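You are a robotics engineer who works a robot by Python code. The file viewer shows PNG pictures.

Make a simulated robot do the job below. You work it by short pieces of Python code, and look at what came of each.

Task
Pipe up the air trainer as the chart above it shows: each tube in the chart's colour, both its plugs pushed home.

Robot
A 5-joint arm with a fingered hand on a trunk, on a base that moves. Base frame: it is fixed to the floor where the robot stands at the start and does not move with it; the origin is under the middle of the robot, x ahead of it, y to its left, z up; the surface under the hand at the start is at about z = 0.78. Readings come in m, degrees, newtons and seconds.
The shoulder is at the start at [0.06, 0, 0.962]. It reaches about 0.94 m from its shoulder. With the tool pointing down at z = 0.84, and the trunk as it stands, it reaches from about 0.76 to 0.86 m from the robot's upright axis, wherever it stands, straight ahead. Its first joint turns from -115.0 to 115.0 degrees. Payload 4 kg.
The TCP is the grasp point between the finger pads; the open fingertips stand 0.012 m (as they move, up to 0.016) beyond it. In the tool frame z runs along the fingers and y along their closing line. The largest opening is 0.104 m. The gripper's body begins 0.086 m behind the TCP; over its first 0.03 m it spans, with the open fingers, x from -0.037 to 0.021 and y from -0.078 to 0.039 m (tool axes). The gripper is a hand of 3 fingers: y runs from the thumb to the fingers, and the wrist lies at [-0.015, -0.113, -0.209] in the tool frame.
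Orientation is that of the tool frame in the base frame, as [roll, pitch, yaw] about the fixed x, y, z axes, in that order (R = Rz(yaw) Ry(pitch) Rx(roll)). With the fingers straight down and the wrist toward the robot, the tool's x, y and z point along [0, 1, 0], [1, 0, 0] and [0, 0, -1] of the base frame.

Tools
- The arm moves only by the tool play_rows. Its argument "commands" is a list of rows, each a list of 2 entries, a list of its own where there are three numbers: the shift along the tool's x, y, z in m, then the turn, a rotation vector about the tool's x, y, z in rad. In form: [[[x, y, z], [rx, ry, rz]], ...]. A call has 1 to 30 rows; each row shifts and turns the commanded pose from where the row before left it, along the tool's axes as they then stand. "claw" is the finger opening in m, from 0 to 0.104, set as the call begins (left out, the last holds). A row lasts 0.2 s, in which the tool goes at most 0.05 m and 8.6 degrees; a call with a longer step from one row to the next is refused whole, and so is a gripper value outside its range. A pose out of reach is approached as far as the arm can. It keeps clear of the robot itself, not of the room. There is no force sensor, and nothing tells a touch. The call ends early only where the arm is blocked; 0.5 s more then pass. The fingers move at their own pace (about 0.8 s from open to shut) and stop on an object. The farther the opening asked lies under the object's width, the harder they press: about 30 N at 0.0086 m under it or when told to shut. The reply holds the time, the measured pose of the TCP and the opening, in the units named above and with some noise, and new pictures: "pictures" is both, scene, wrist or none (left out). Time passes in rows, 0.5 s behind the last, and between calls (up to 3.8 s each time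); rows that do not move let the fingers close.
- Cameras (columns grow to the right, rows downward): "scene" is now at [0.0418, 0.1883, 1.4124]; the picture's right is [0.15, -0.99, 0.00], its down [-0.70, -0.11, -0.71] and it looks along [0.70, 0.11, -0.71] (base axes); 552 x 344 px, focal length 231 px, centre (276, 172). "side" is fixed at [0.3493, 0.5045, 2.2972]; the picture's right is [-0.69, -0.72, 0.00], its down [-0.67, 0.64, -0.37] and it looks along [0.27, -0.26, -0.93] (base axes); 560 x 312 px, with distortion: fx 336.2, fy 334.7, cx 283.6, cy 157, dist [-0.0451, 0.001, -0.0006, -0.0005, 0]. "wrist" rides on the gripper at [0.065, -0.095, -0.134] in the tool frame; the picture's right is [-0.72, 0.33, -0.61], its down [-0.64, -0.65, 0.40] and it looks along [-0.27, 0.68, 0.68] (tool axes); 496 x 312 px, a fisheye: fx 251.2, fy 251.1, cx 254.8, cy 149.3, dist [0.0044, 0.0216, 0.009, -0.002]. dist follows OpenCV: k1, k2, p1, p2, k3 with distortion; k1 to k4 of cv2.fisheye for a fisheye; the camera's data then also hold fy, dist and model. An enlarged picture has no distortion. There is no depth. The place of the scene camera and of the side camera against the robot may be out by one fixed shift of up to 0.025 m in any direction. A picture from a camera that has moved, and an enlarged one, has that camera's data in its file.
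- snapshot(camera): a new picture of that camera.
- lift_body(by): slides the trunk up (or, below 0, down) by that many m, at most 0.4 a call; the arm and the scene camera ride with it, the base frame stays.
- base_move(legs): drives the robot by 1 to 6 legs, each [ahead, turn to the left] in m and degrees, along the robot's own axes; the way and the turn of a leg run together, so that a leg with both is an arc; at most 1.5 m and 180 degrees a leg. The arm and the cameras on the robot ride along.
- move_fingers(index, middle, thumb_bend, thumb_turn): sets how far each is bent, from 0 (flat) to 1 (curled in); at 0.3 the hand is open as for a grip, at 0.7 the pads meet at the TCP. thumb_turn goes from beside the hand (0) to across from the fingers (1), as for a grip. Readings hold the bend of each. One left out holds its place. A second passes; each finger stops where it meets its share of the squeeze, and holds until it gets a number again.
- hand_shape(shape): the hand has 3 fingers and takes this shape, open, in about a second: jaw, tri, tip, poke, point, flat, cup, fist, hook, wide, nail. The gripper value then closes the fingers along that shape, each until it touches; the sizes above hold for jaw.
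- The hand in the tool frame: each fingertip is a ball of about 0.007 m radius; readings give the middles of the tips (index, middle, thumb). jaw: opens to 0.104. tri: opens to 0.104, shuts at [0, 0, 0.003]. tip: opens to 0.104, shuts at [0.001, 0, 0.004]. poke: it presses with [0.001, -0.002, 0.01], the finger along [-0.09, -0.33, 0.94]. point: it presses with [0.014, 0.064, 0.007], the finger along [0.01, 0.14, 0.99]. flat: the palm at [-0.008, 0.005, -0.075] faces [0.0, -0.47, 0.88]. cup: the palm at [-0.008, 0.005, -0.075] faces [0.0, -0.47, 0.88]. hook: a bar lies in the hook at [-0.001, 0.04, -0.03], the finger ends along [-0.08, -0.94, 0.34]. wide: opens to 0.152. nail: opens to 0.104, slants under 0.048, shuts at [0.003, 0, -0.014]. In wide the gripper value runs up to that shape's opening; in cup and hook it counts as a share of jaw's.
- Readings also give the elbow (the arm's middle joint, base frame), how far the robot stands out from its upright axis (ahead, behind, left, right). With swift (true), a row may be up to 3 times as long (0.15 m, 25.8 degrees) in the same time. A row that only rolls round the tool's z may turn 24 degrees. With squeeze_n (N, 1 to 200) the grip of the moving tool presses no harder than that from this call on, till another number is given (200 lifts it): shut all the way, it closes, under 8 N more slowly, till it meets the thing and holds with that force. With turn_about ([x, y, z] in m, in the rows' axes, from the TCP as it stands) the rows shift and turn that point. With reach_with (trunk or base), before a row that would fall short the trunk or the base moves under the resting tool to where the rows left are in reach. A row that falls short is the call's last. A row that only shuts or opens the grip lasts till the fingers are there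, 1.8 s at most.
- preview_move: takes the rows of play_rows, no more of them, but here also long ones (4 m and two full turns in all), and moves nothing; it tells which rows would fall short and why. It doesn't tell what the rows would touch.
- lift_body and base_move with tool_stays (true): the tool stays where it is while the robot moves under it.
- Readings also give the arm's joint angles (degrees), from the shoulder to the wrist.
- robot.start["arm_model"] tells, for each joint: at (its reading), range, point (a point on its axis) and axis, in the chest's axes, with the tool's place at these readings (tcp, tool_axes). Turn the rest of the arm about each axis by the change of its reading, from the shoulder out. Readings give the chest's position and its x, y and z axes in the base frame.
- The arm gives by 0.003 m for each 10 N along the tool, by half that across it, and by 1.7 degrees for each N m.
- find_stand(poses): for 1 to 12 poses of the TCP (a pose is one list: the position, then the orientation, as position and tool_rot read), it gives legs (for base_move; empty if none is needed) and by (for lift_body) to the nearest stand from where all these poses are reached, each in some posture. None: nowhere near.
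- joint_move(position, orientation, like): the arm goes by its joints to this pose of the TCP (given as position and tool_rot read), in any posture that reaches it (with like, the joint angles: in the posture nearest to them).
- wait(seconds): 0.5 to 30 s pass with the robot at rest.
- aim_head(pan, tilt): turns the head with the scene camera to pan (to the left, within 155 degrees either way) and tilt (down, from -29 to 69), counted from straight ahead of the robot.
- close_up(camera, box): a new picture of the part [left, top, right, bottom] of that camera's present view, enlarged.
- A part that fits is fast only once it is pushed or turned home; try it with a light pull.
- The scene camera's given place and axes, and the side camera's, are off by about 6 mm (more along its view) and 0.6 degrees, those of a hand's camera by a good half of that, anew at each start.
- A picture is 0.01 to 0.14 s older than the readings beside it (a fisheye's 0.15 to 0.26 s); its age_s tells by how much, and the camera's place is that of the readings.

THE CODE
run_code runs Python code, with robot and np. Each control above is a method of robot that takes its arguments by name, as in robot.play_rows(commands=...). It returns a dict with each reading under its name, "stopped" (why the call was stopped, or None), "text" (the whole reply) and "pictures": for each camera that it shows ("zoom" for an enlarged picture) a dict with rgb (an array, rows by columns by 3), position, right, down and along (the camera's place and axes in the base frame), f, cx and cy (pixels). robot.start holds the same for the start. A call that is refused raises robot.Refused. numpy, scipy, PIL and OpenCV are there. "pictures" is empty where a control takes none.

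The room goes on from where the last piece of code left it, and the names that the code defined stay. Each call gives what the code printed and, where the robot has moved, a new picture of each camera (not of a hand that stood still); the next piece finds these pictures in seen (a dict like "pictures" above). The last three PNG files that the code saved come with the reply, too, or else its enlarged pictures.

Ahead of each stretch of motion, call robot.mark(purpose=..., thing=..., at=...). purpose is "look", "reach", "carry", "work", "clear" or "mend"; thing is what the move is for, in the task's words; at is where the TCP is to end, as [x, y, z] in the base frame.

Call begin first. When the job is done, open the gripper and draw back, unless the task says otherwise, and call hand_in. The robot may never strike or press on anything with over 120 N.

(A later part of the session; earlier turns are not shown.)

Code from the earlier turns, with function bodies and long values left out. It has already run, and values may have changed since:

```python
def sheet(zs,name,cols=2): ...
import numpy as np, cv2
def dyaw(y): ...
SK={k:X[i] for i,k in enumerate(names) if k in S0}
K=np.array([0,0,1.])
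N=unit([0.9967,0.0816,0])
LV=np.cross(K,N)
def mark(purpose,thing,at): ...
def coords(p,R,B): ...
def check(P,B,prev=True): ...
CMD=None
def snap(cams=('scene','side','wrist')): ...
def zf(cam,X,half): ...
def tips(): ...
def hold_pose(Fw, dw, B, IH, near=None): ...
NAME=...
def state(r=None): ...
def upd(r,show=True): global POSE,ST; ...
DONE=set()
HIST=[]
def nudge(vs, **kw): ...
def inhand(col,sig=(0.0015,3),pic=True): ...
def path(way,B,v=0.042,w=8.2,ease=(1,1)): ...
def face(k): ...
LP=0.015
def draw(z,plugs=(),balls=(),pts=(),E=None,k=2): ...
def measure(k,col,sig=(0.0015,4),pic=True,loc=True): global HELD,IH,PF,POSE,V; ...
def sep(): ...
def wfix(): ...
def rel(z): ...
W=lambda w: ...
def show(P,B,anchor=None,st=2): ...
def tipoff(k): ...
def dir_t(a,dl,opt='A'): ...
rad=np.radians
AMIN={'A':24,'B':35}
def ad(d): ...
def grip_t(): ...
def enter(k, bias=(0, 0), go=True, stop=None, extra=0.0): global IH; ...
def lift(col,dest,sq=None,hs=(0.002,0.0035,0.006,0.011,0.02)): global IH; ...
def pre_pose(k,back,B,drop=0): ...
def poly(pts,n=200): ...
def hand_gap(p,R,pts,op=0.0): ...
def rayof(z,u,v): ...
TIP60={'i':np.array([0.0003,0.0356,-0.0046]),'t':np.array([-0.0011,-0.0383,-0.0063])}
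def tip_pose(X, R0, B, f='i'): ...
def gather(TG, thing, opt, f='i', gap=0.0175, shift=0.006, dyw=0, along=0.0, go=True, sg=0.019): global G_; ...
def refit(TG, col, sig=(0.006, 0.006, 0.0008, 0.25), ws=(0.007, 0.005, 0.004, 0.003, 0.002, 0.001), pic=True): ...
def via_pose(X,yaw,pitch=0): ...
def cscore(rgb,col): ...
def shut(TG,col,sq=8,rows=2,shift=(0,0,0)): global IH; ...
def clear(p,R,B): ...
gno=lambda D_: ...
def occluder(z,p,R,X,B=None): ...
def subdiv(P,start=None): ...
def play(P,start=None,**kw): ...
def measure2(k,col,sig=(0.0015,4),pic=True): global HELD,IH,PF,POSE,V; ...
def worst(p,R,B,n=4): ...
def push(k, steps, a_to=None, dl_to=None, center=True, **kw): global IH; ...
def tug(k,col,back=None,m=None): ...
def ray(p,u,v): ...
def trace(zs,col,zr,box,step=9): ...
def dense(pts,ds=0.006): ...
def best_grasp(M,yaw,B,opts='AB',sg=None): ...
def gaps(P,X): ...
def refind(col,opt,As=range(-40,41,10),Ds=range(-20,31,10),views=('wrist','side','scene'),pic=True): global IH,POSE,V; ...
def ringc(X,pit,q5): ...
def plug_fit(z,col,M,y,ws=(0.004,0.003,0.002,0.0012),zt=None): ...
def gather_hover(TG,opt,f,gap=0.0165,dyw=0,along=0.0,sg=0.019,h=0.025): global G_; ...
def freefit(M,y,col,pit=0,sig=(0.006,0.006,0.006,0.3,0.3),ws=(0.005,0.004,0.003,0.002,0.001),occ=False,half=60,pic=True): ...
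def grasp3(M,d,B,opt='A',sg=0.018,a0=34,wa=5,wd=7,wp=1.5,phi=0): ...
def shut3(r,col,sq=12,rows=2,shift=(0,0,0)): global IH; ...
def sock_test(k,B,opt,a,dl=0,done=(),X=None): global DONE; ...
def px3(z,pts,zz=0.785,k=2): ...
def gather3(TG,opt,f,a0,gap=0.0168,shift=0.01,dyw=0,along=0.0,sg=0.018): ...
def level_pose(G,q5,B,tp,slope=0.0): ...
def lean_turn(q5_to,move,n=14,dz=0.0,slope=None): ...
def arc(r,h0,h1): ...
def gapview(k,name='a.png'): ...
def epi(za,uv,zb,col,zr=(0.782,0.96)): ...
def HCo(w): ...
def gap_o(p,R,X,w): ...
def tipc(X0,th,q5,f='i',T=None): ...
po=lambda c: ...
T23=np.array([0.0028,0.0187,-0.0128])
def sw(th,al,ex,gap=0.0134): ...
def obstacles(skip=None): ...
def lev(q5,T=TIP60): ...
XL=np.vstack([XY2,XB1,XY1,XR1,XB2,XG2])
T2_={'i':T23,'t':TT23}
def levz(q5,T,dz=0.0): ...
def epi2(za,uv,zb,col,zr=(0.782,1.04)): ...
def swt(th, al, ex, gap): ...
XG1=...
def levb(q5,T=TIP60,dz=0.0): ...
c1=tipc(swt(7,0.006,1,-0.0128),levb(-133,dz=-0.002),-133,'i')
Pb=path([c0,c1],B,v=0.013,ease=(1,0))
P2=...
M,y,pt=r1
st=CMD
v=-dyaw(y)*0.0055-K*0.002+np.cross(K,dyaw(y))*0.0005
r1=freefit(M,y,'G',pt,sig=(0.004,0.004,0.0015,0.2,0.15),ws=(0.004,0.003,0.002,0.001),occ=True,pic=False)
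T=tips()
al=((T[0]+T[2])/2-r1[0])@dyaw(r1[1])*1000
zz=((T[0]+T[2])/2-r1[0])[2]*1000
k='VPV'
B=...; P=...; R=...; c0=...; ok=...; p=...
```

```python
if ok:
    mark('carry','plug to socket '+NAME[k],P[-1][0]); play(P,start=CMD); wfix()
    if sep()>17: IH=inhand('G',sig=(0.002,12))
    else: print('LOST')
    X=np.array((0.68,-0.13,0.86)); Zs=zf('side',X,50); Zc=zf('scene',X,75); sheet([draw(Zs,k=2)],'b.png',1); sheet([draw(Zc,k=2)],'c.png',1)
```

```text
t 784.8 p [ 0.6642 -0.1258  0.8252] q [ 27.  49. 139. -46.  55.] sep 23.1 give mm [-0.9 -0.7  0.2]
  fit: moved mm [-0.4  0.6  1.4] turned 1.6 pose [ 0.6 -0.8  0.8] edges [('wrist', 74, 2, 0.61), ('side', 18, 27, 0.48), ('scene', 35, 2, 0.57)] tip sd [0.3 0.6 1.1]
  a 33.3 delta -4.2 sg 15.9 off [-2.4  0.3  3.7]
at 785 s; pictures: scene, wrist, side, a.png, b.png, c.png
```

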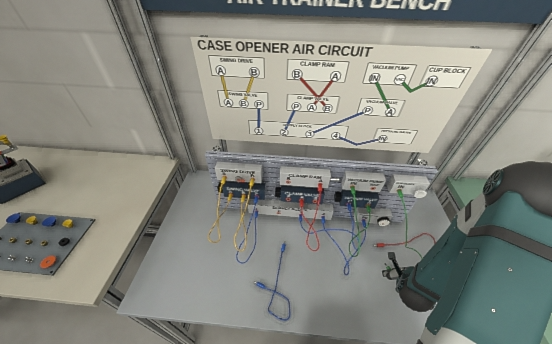

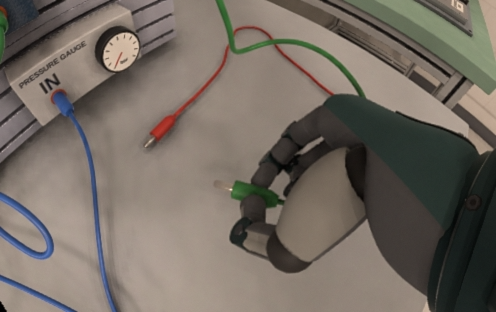

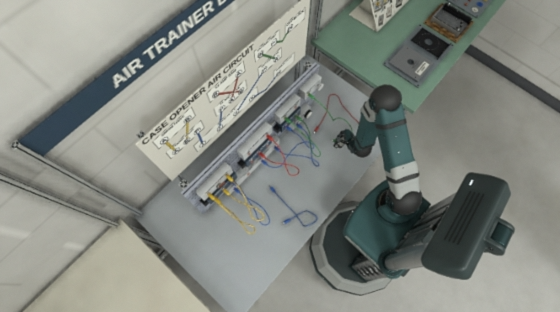

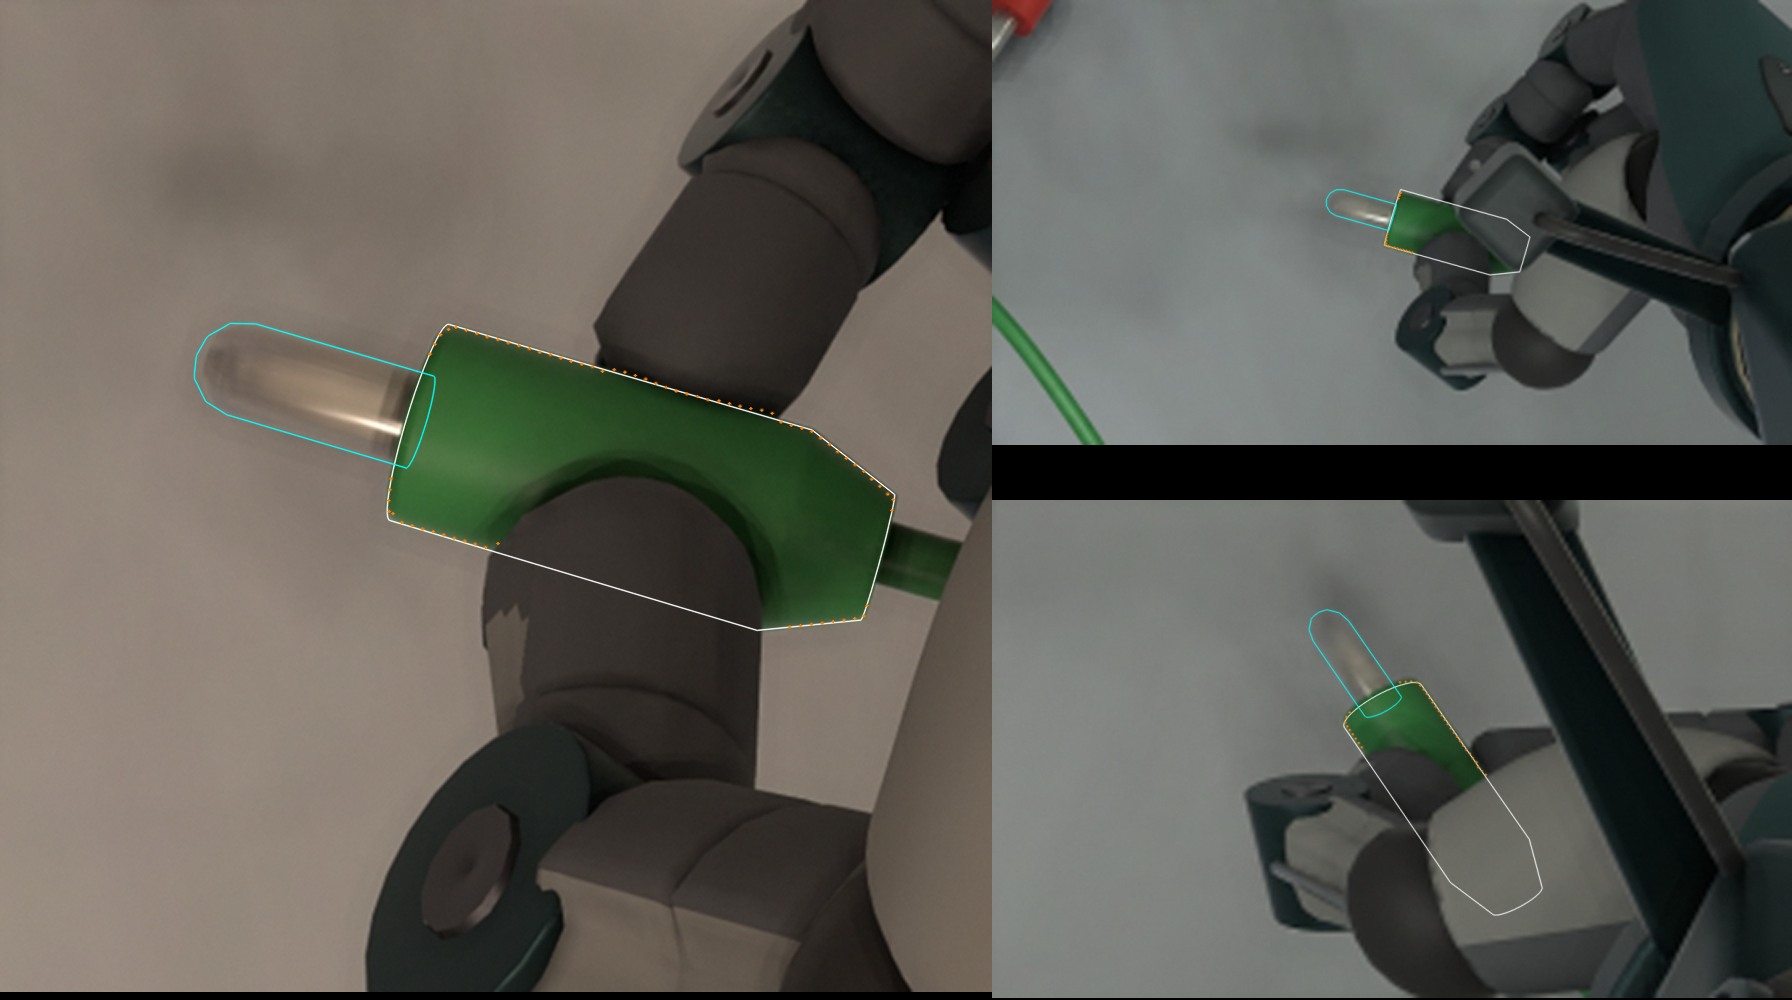

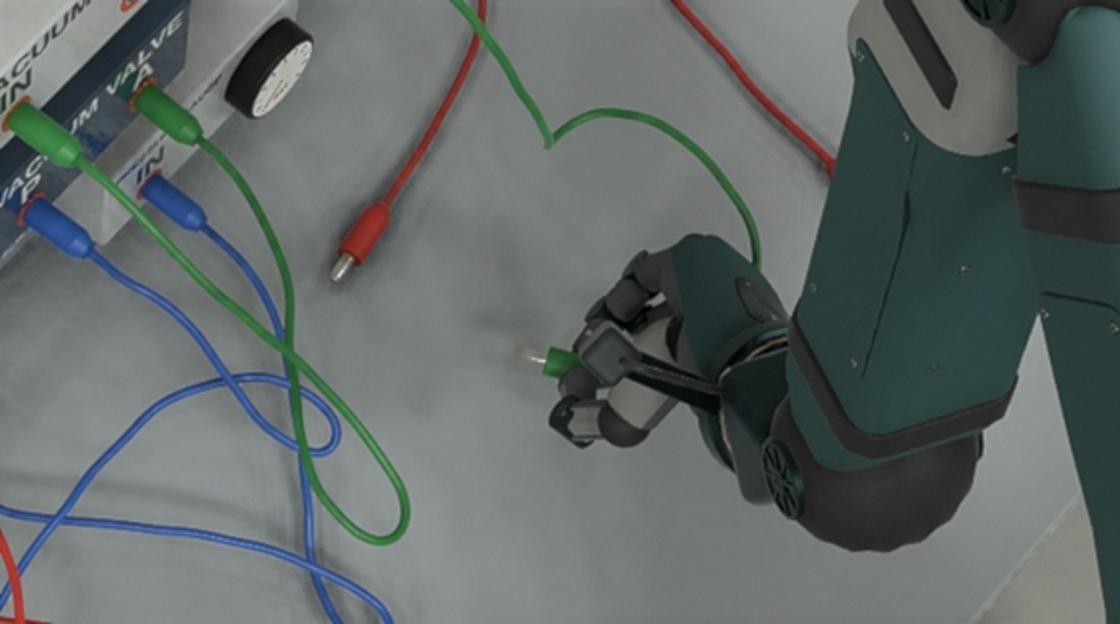

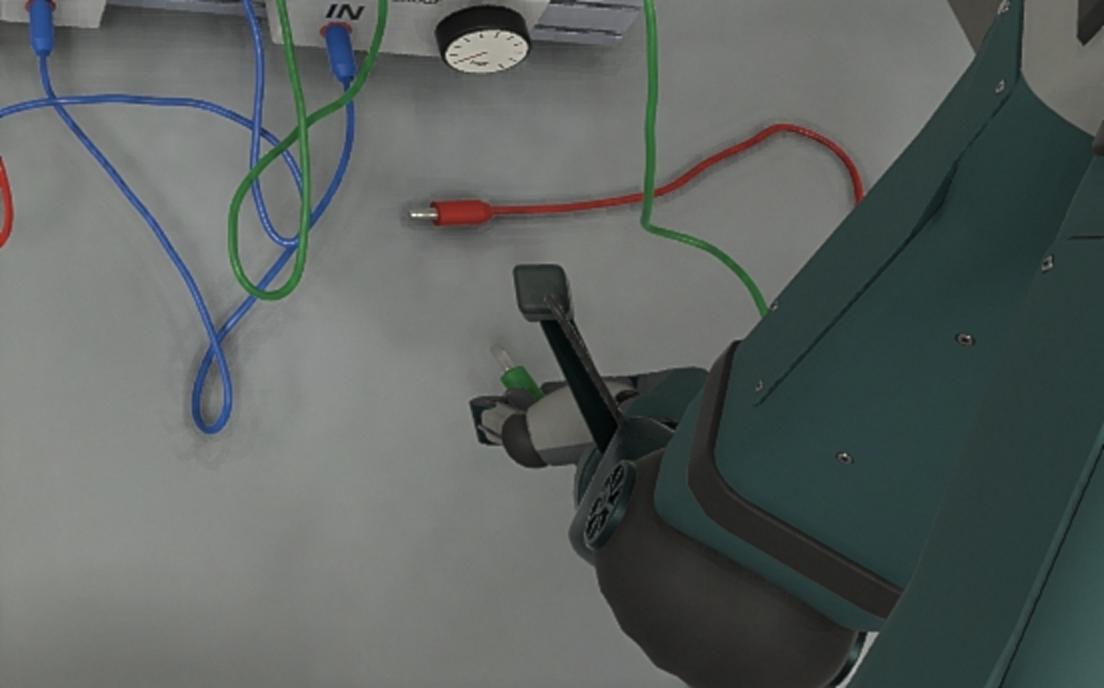

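```python
sheet(HIST[-3:],'a.png',3)
pts=[SK['CUP']-N*.032]
for uv in((470,20),(510,70),(548,145),(580,118),(630,112),(700,155),(750,230)): print(uv,epi2(Zs,uv,Zc,'G'))
p,R,q,B=state(); c0=coords(p,R,B); cp=pre_pose(k,0.028,B,drop=5)
way=[c0,via_pose([0.715,-0.095,0.93],22,0),via_pose([0.775,-0.058,1.015],10,0),cp]; print([np.r_[w[:3].round(3),np.degrees(w[3:]).round(0)] for w in way])
P=path(way,B,v=0.036,w=7); ok=check(P,B); print(gaps(P,XL)); print(gaps(P,XG1[:14])); show(P,B)
```

```text
(470, 20) [[0.775, -0.159, 0.956], [0.772, -0.154, 0.966], [0.757, -0.129, 1.015]]
(510, 70) [[0.743, -0.145, 0.974]]
(548, 145) [[0.728, -0.167, 0.9]]
(580, 118) [[0.733, -0.196, 0.88]]
(630, 112) [[0.719, -0.211, 0.886]]
(700, 155) [[0.673, -0.192, 0.933]]
(750, 230) [[0.614, -0.127, 1.04]]
[array([  0.665,  -0.127,   0.826, 143.   ,  54.   ]), array([  0.719,  -0.091,   0.921, 149.   ,  70.   ]), array([  0.779,  -0.053,   1.006, 155.   ,  91.   ]), array([  0.811,  -0.035,   1.021, 160.   ,  97.   ])]
rows 9 min table 0.060 panel 0.019 far 0.000 qmin [ 10.  20. 116. -42.  56.] qmax [ 26.  46. 139.  21.  97.]
every row is in reach
[70, 71, 59, 47, 44, 55, 56, 48, 44]
[116, 104, 78, 55, 30, 5, 0, 7, 14]
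[ 0.672 -0.122  0.84 ] [ 26.  46. 139. -42.  56.] [0.06  0.139] head 27 pitch -2 
[ 0.704 -0.101  0.896] [ 22.  34. 138. -25.  65.] [0.112 0.105] head 24 pitch -0 
[ 0.739 -0.078  0.955] [ 17.  25. 134.  -8.  77.] [0.166 0.072] head 18 pitch 1 
[ 0.78  -0.053  1.007] [ 13.  20. 125.   9.  91.] [0.213 0.035] head 10 pitch -0 
[ 0.811 -0.035  1.021] [ 10.  23. 116.  21.  97.] [0.226 0.019] head 8 pitch -4 
[ 0.811 -0.035  1.021] [ 10.  23. 116.  21.  97.] [0.226 0.019] head 8 pitch -4
at 785 s; pictures: scene, wrist, side, a.png
```

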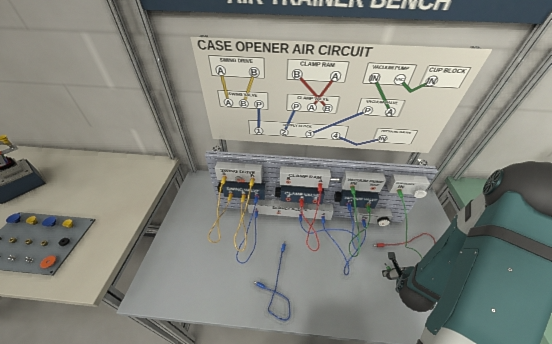

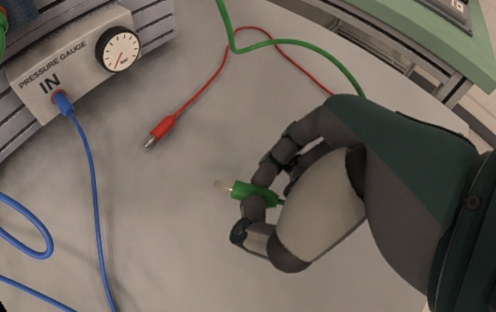

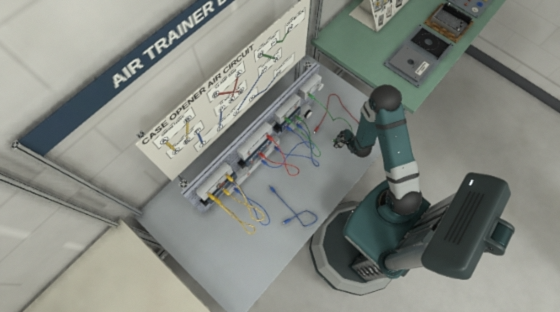

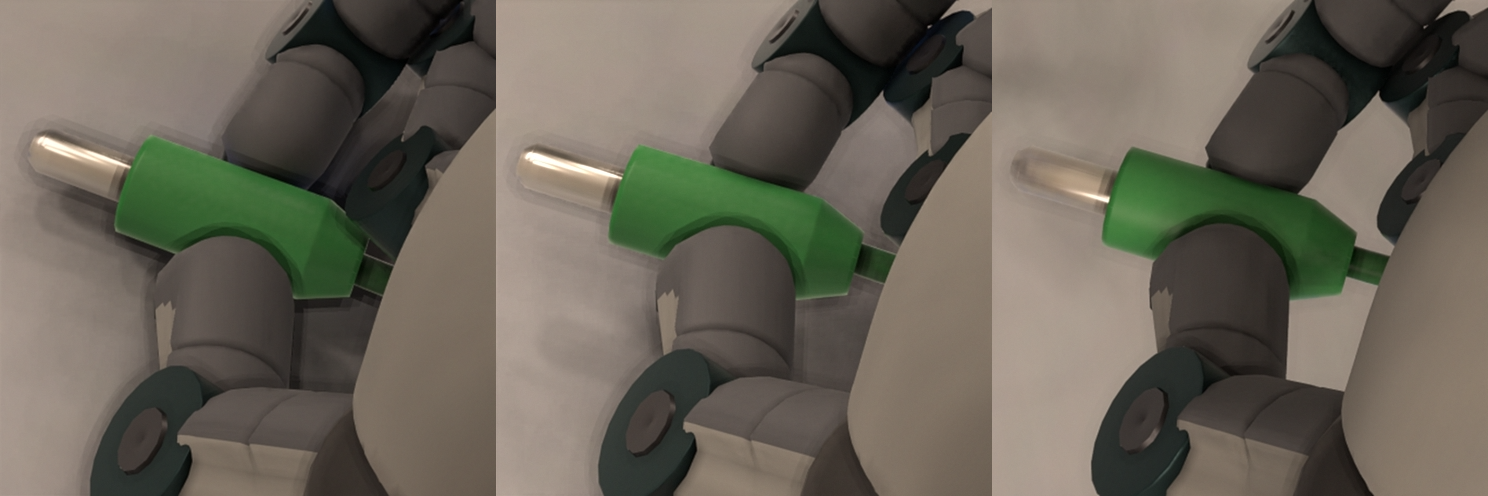

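```python
XC=dense([SK['CUP'],SK['CUP']-N*.032,(0.795,-0.127,1.027),(0.76,-0.129,1.012),(0.743,-0.14,0.974),(0.728,-0.16,0.90)])
way=[c0,via_pose([0.71,-0.078,0.935],20,0),via_pose([0.77,-0.043,1.022],8,0),cp]
P=path(way,B,v=0.036,w=7); ok=check(P,B); print(gaps(P,XL)); print(gaps(P,XC))
if ok:
    mark('carry','plug to socket '+NAME[k],P[-1][0]); play(P,start=CMD); wfix()
    if sep()>17:
        g,sg=grip_t(); a,dl,opt=ad(IH[1]); n=dir_t(a-4,dl,opt); IH=(g+n*sg+[0.0006,0,-0.001],n); measure(k,'G',sig=(0.002,10))
    else: print('LOST')
```

```text
rows 10 min table 0.058 panel 0.019 far 0.000 qmin [ 10.  19. 116. -42.  57.] qmax [ 26.  46. 140.  21.  97.]
every row is in reach
[69, 68, 52, 48, 37, 42, 47, 47, 45, 44]
[57, 37, 23, 16, 13, 14, 14, 14, 15, 16]
  t 787.4 p [ 0.8104 -0.034   1.0212] q [ 10.  23. 116.  20.  97.] sep 21.6 give mm [-0.1  0.8  0.7]
  localize [('VPV', 0.7)] shift mm [ 0.8 -0.8  0.1] deg [ 0.    0.   -0.01] res [-0.  -0.1]
  fit: moved mm [-0.4 -0.9  0.2] turned 4.8 pose [-0.  -0.1  0.2] edges [('wrist', 70, 3, 1.18), ('side', 22, 23, 1.77), ('scene', 42, 9, 0.51)] tip sd [0.3 0.3 0.9]
  a 34.1 delta -4.5 sg 16.1 off [-1.8 -0.3  2.6]
  tip off [-12.8   2.3  -0.3] face off [-27.7   1.3   0.8] dir deg [ 3.8 -4.2]
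at 788 s; pictures: scene, wrist, side, a.png
```

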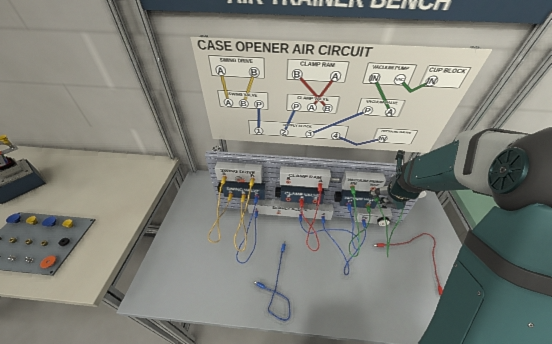

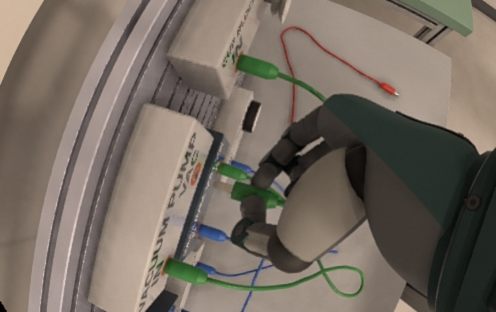

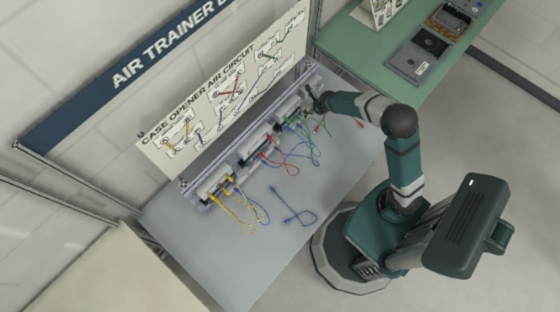

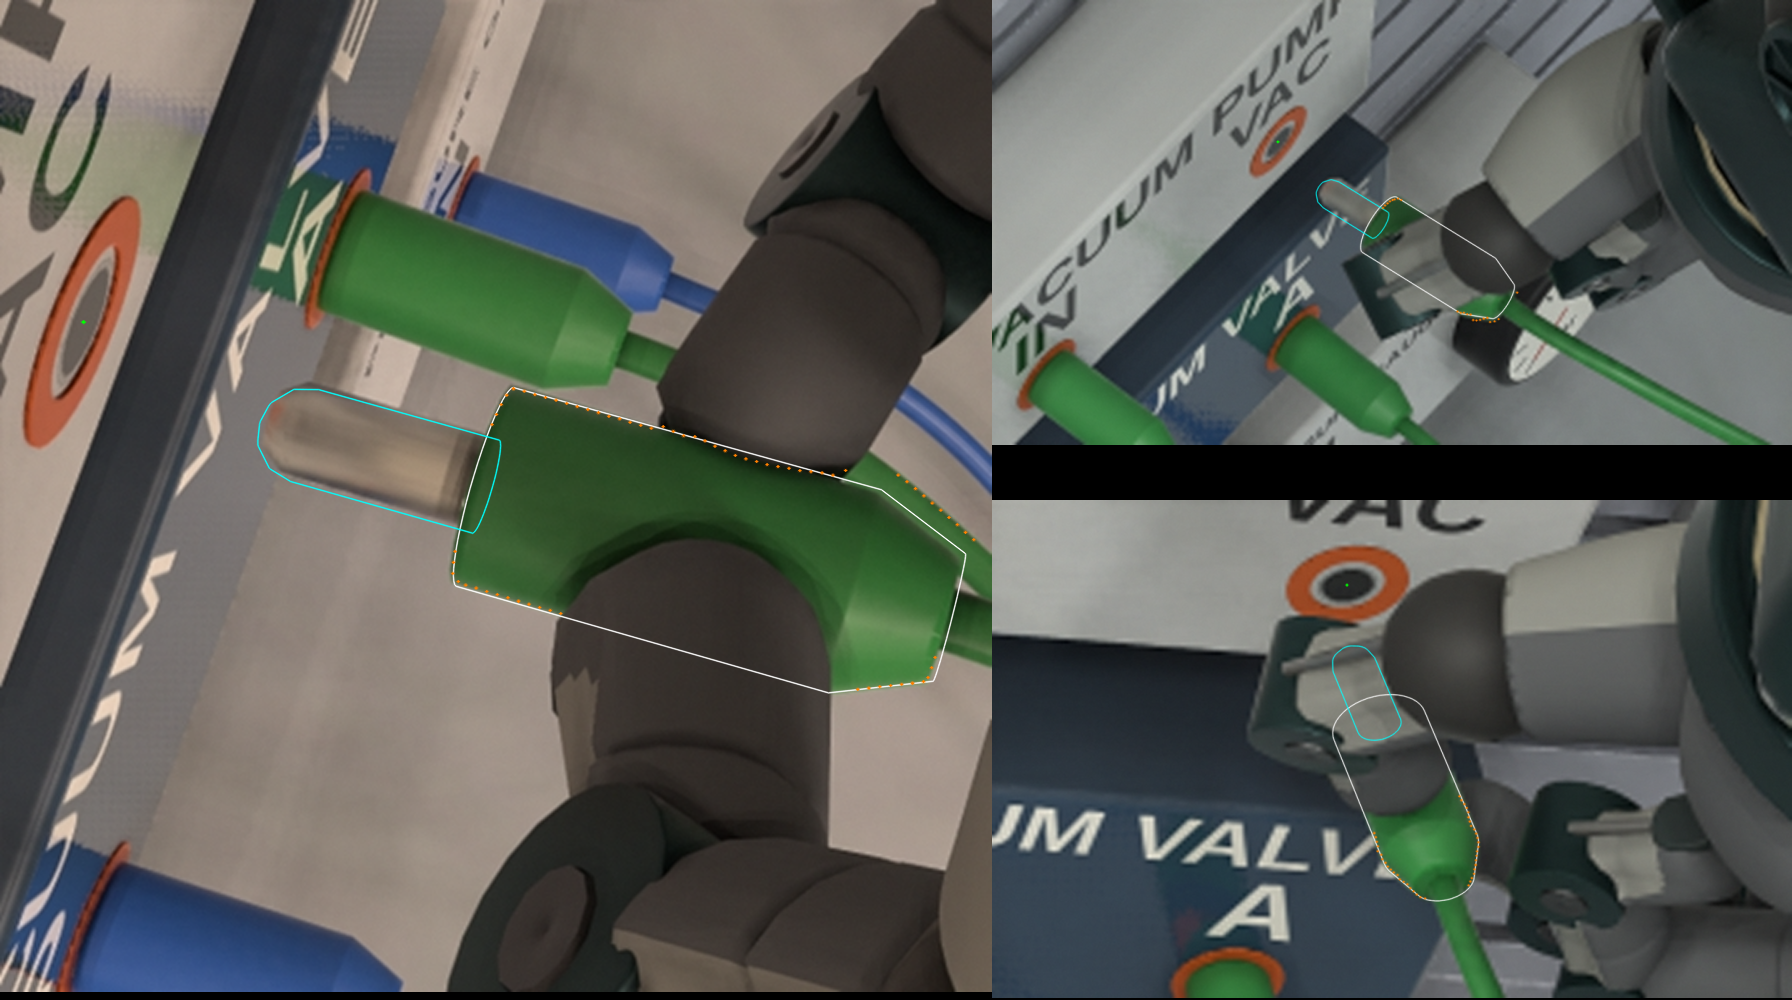

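```python
enter(k,stop=-0.002); measure(k,'G',sig=(0.0015,4))
```

```text
rows 2 min table 0.224 panel 0.019 far 0.000 qmin [ 10.  23. 118.  14. 101.] qmax [ 10.  23. 118.  15. 101.]
every row is in reach
  t 788.4 p [ 0.821  -0.0343  1.0192] q [ 10.  23. 118.  15. 102.] sep 21.6 give mm [-1.3  0.2 -0.7]
  localize [('VPV', 0.7)] shift mm [ 0.8 -0.9  0.1] deg [ 0.    0.   -0.01] res [-0.  -0.1]
  fit: moved mm [-0.1 -0.1  0.4] turned 2.7 pose [-0.  -0.3  0.2] edges [('wrist', 59, 2, 0.73), ('side', 27, 22, 0.53), ('scene', 42, 10, 0.49)] tip sd [0.2 0.2 0.7]
  a 35.0 delta -2.0 sg 16.3 off [-2.1 -0.3  3. ]
  tip off [-3.  -1.6 -2.1] face off [-18.   -1.2  -1.5] dir deg [-1.5 -2.3]
at 788 s; pictures: scene, wrist, side, a.png
```

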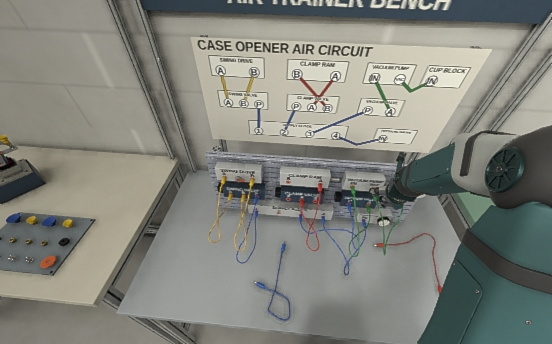

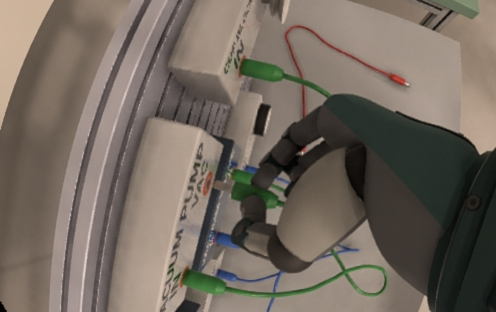

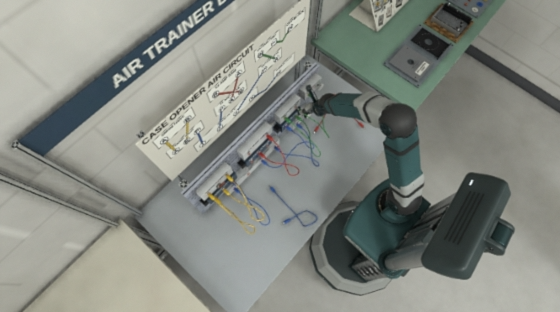

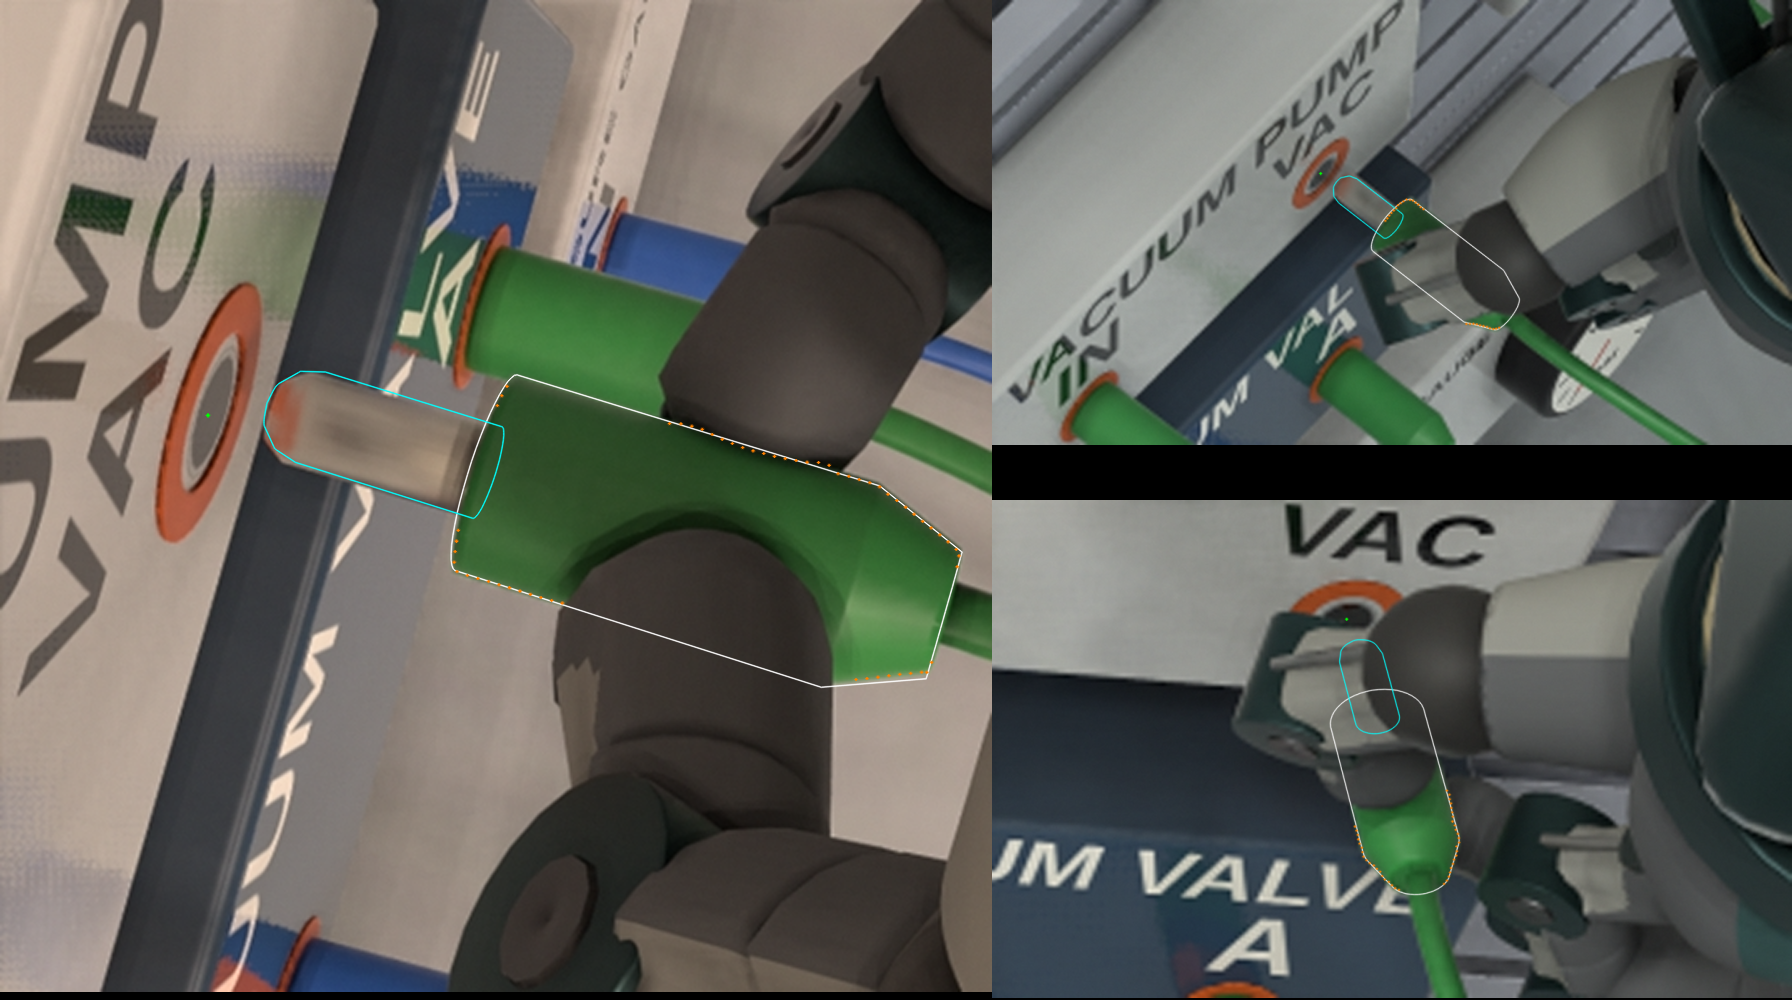

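```python
def enter2(k,bias=(0,0),ds=(-0.002,0.0005,0.003)):
    global IH
    p,R,q,B=state(); a,dl,opt=ad(IH[1]); n=dir_t(max(a,AMIN[opt]),dl,opt); g,sg=grip_t(); tip=IH[0]+IH[1]*LP; o=(LV*bias[0]+K*bias[1])*1e-3
    P=[hold_pose(SK[k]+N*d+o,N,B,(tip,n)) for d in ds]; G0=P[-1][0]+P[-1][1]@g; G1=SK[k]+N*(0.0052-LP-sg)+o*0.6; m=1 if a>=AMIN[opt]-1 else 3
    P+=[hold_pose(G0+(G1-G0)*(i+1)/m,N,B,(g,n)) for i in range(m)]
    if check(P,B):
        mark('work','plug into socket '+NAME[k],hold_pose(SK[k],N,B,(g+n*sg,n))[0]); play(P); IH=(g+n*sg,n)
enter2(k,bias=(0,-0.9)); print(face(k).round(1),tipoff(k).round(1))
nudge([[2.5,0,0]]*3); wfix(); measure(k,'G',sig=(0.0015,3))
```

```text
rows 4 min table 0.223 panel 0.017 far 0.000 qmin [ 10.  23. 118.  11. 100.] qmax [ 10.  24. 119.  12. 100.]
every row is in reach
  t 789.5 p [ 0.8288 -0.0314  1.0186] q [  9.  24. 118.  12. 100.] sep 21.6 give mm [-1.1  2.8 -1.2]
[-10.8   2.8  -1.8] [ 4.2  2.8 -1.9]
  t 790.8 p [ 0.8345 -0.0318  1.0194] q [  9.  25. 117.  12. 100.] sep 21.9 give mm [-2.9  1.9 -0.5]
  localize [('VPV', 2.0)] shift mm [ 0.4 -0.6  0. ] deg [ 0.  0. -0.] res [-0.1 -0.2]
  fit: moved mm [-0.9 -0.  -0.7] turned 2.8 pose [ 0.  -0.5  0.3] edges [('wrist', 69, 3, 1.04), ('side', 30, 16, 0.81), ('scene', 45, 7, 0.4)] tip sd [0.2 0.3 0.8]
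  a 34.9 delta 0.8 sg 15.5 off [-2.  -0.4  2.8]
  tip off [ 9.1 -0.5 -1.6] face off [-5.9  0.1 -1.1] dir deg [-2.2 -1.7]
at 791 s; pictures: scene, wrist, side, a.png
```

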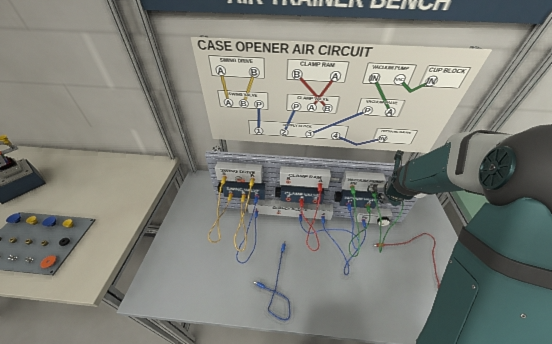

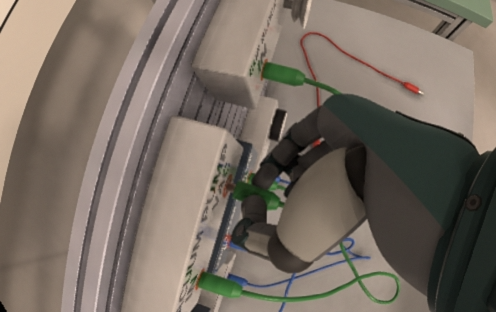

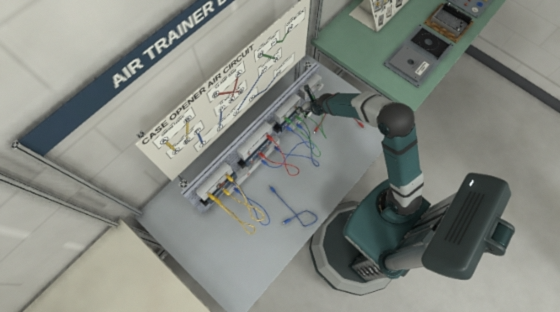

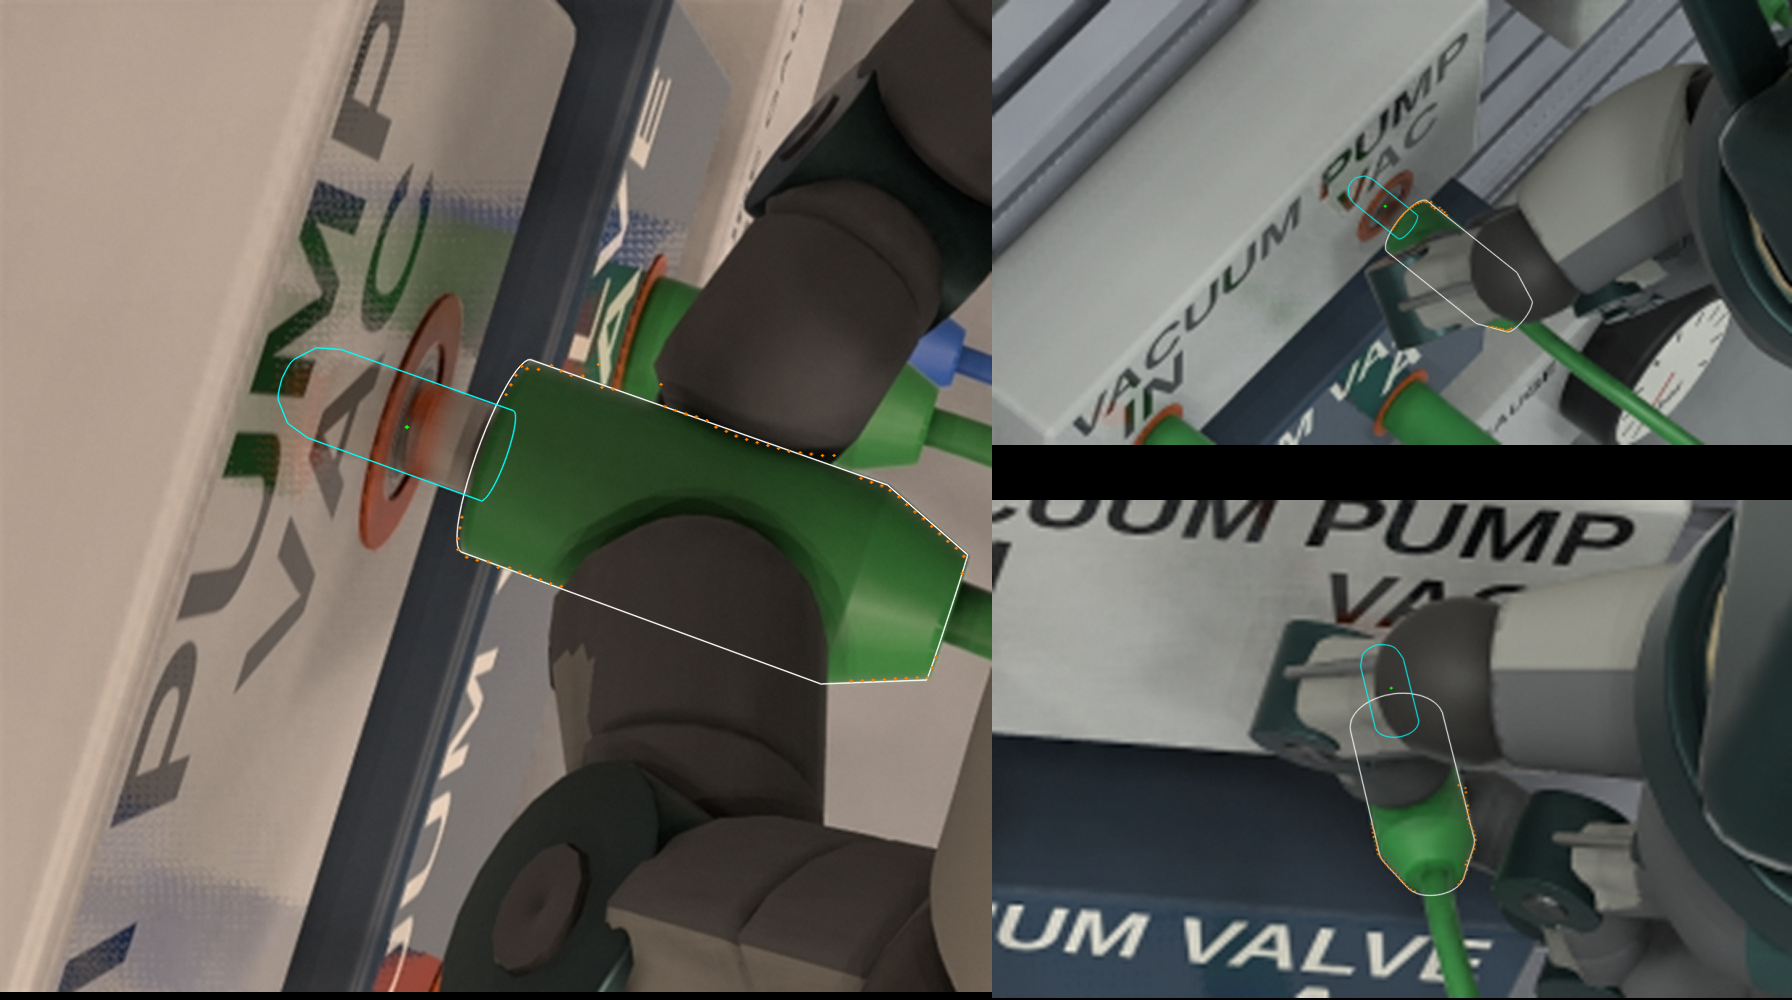

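```python
import inspect
mark('work','plug into socket '+NAME[k],state()[0]+N*0.0113)
nudge([[1.5,0,0],[3.2,0,0],[3.3,0,0],[3.3,0,0]],claw=0.0,squeeze_n=27)
upd(robot.wait(seconds=0.5),show=False)
measure(k,'G'); gapview(k,'b.png')
```

```text
t 792.1 p [ 0.8417 -0.0313  1.0184] q [  9.  26. 115.  13. 101.] sep 21.2 give mm [-7.   1.9 -1.5]
  localize [('VPV', 2.0)] shift mm [ 0.8 -0.4  0.1] deg [ 0.  0. -0.] res [-0.1 -0.2]
  fit: moved mm [-1.   0.6 -1.6] turned 3.7 pose [ 0.  -0.3  0.1] edges [('wrist', 65, 3, 1.45), ('side', 20, 16, 0.41), ('scene', 38, 17, 0.37)] tip sd [0.3 0.3 0.7]
  a 33.5 delta -2.7 sg 13.8 off [-1.5  0.2  2.2]
  tip off [15.   0.  -0.7] face off [-0.   0.2 -1.1] dir deg [-0.4  1.3]
at 793 s; pictures: scene, wrist, side, a.png, b.png
```

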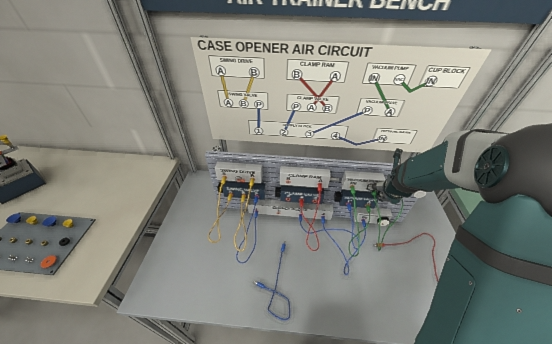

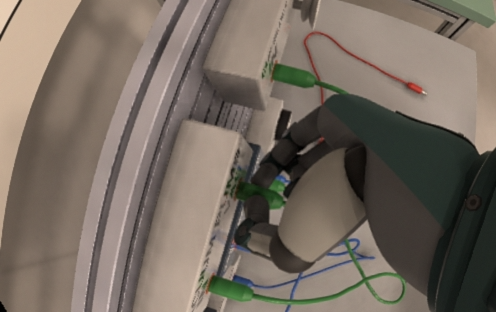

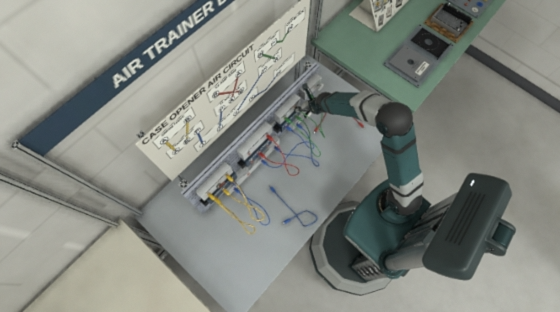

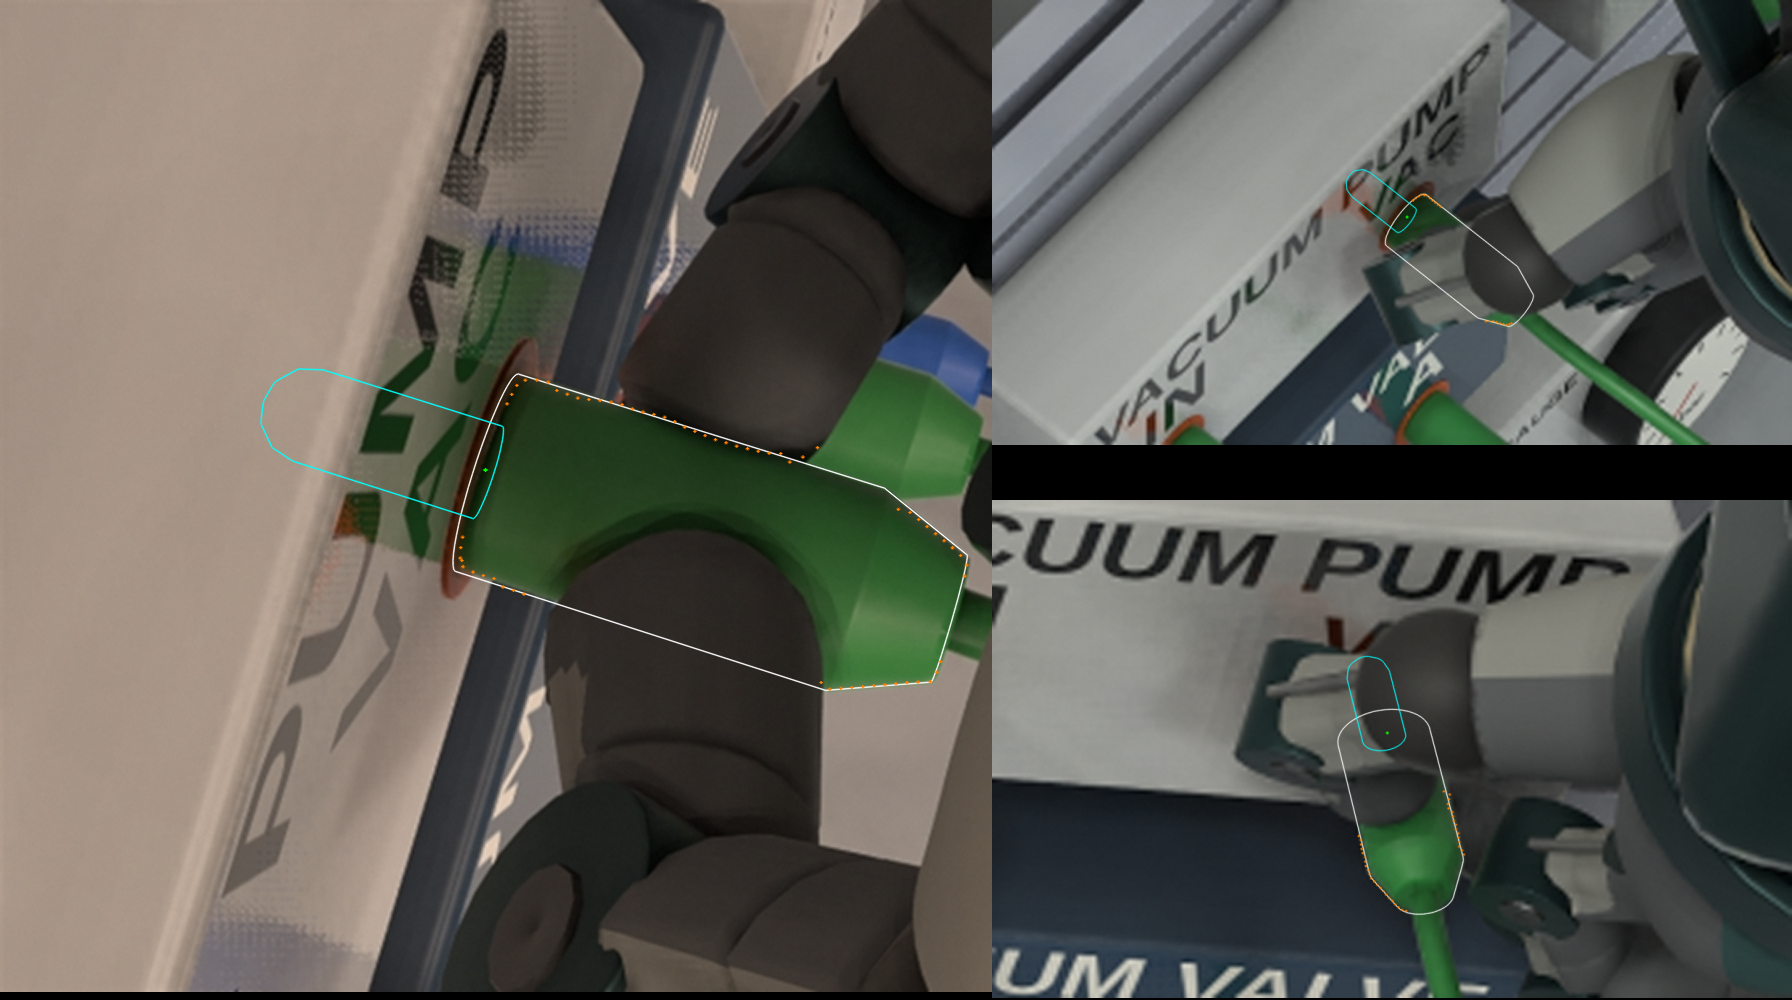

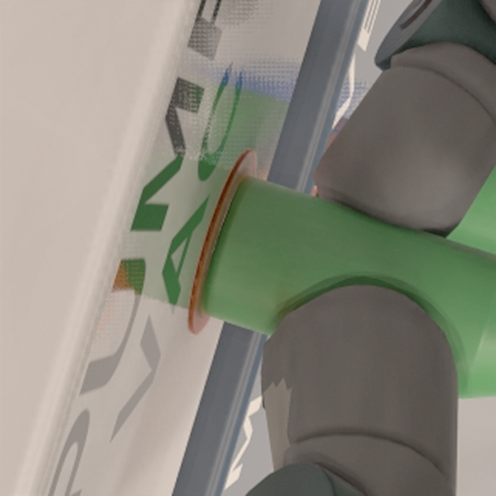

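```python
tug(k,'G',back=12.5,m=measure); gapview(k,'b.png'); print(len(DONE))
```

```text
t 793.7 p [ 0.8395 -0.031   1.0184] q [  9.  25. 116.  12. 100.] sep 21.9 give mm [ 3.3  2.3 -1.4]
  localize [('VPV', 2.0)] shift mm [ 0.6 -0.8  0.1] deg [ 0.  0. -0.] res [-0.1 -0.2]
  fit: moved mm [ 1.9 -0.6  1.4] turned 1.4 pose [ 0.1 -0.2  0.2] edges [('wrist', 69, 4, 1.27), ('side', 19, 28, 0.6), ('scene', 49, 2, 0.44)] tip sd [0.3 0.3 0.7]
  a 33.4 delta -1.2 sg 15.0 off [-1.8 -0.3  2.7]
  tip off [15.   0.1 -0.6] face off [-0.   0.5 -0.8] dir deg [-1.3  0.8]
  holds VPV
16
at 794 s; pictures: scene, wrist, side, b.png
```

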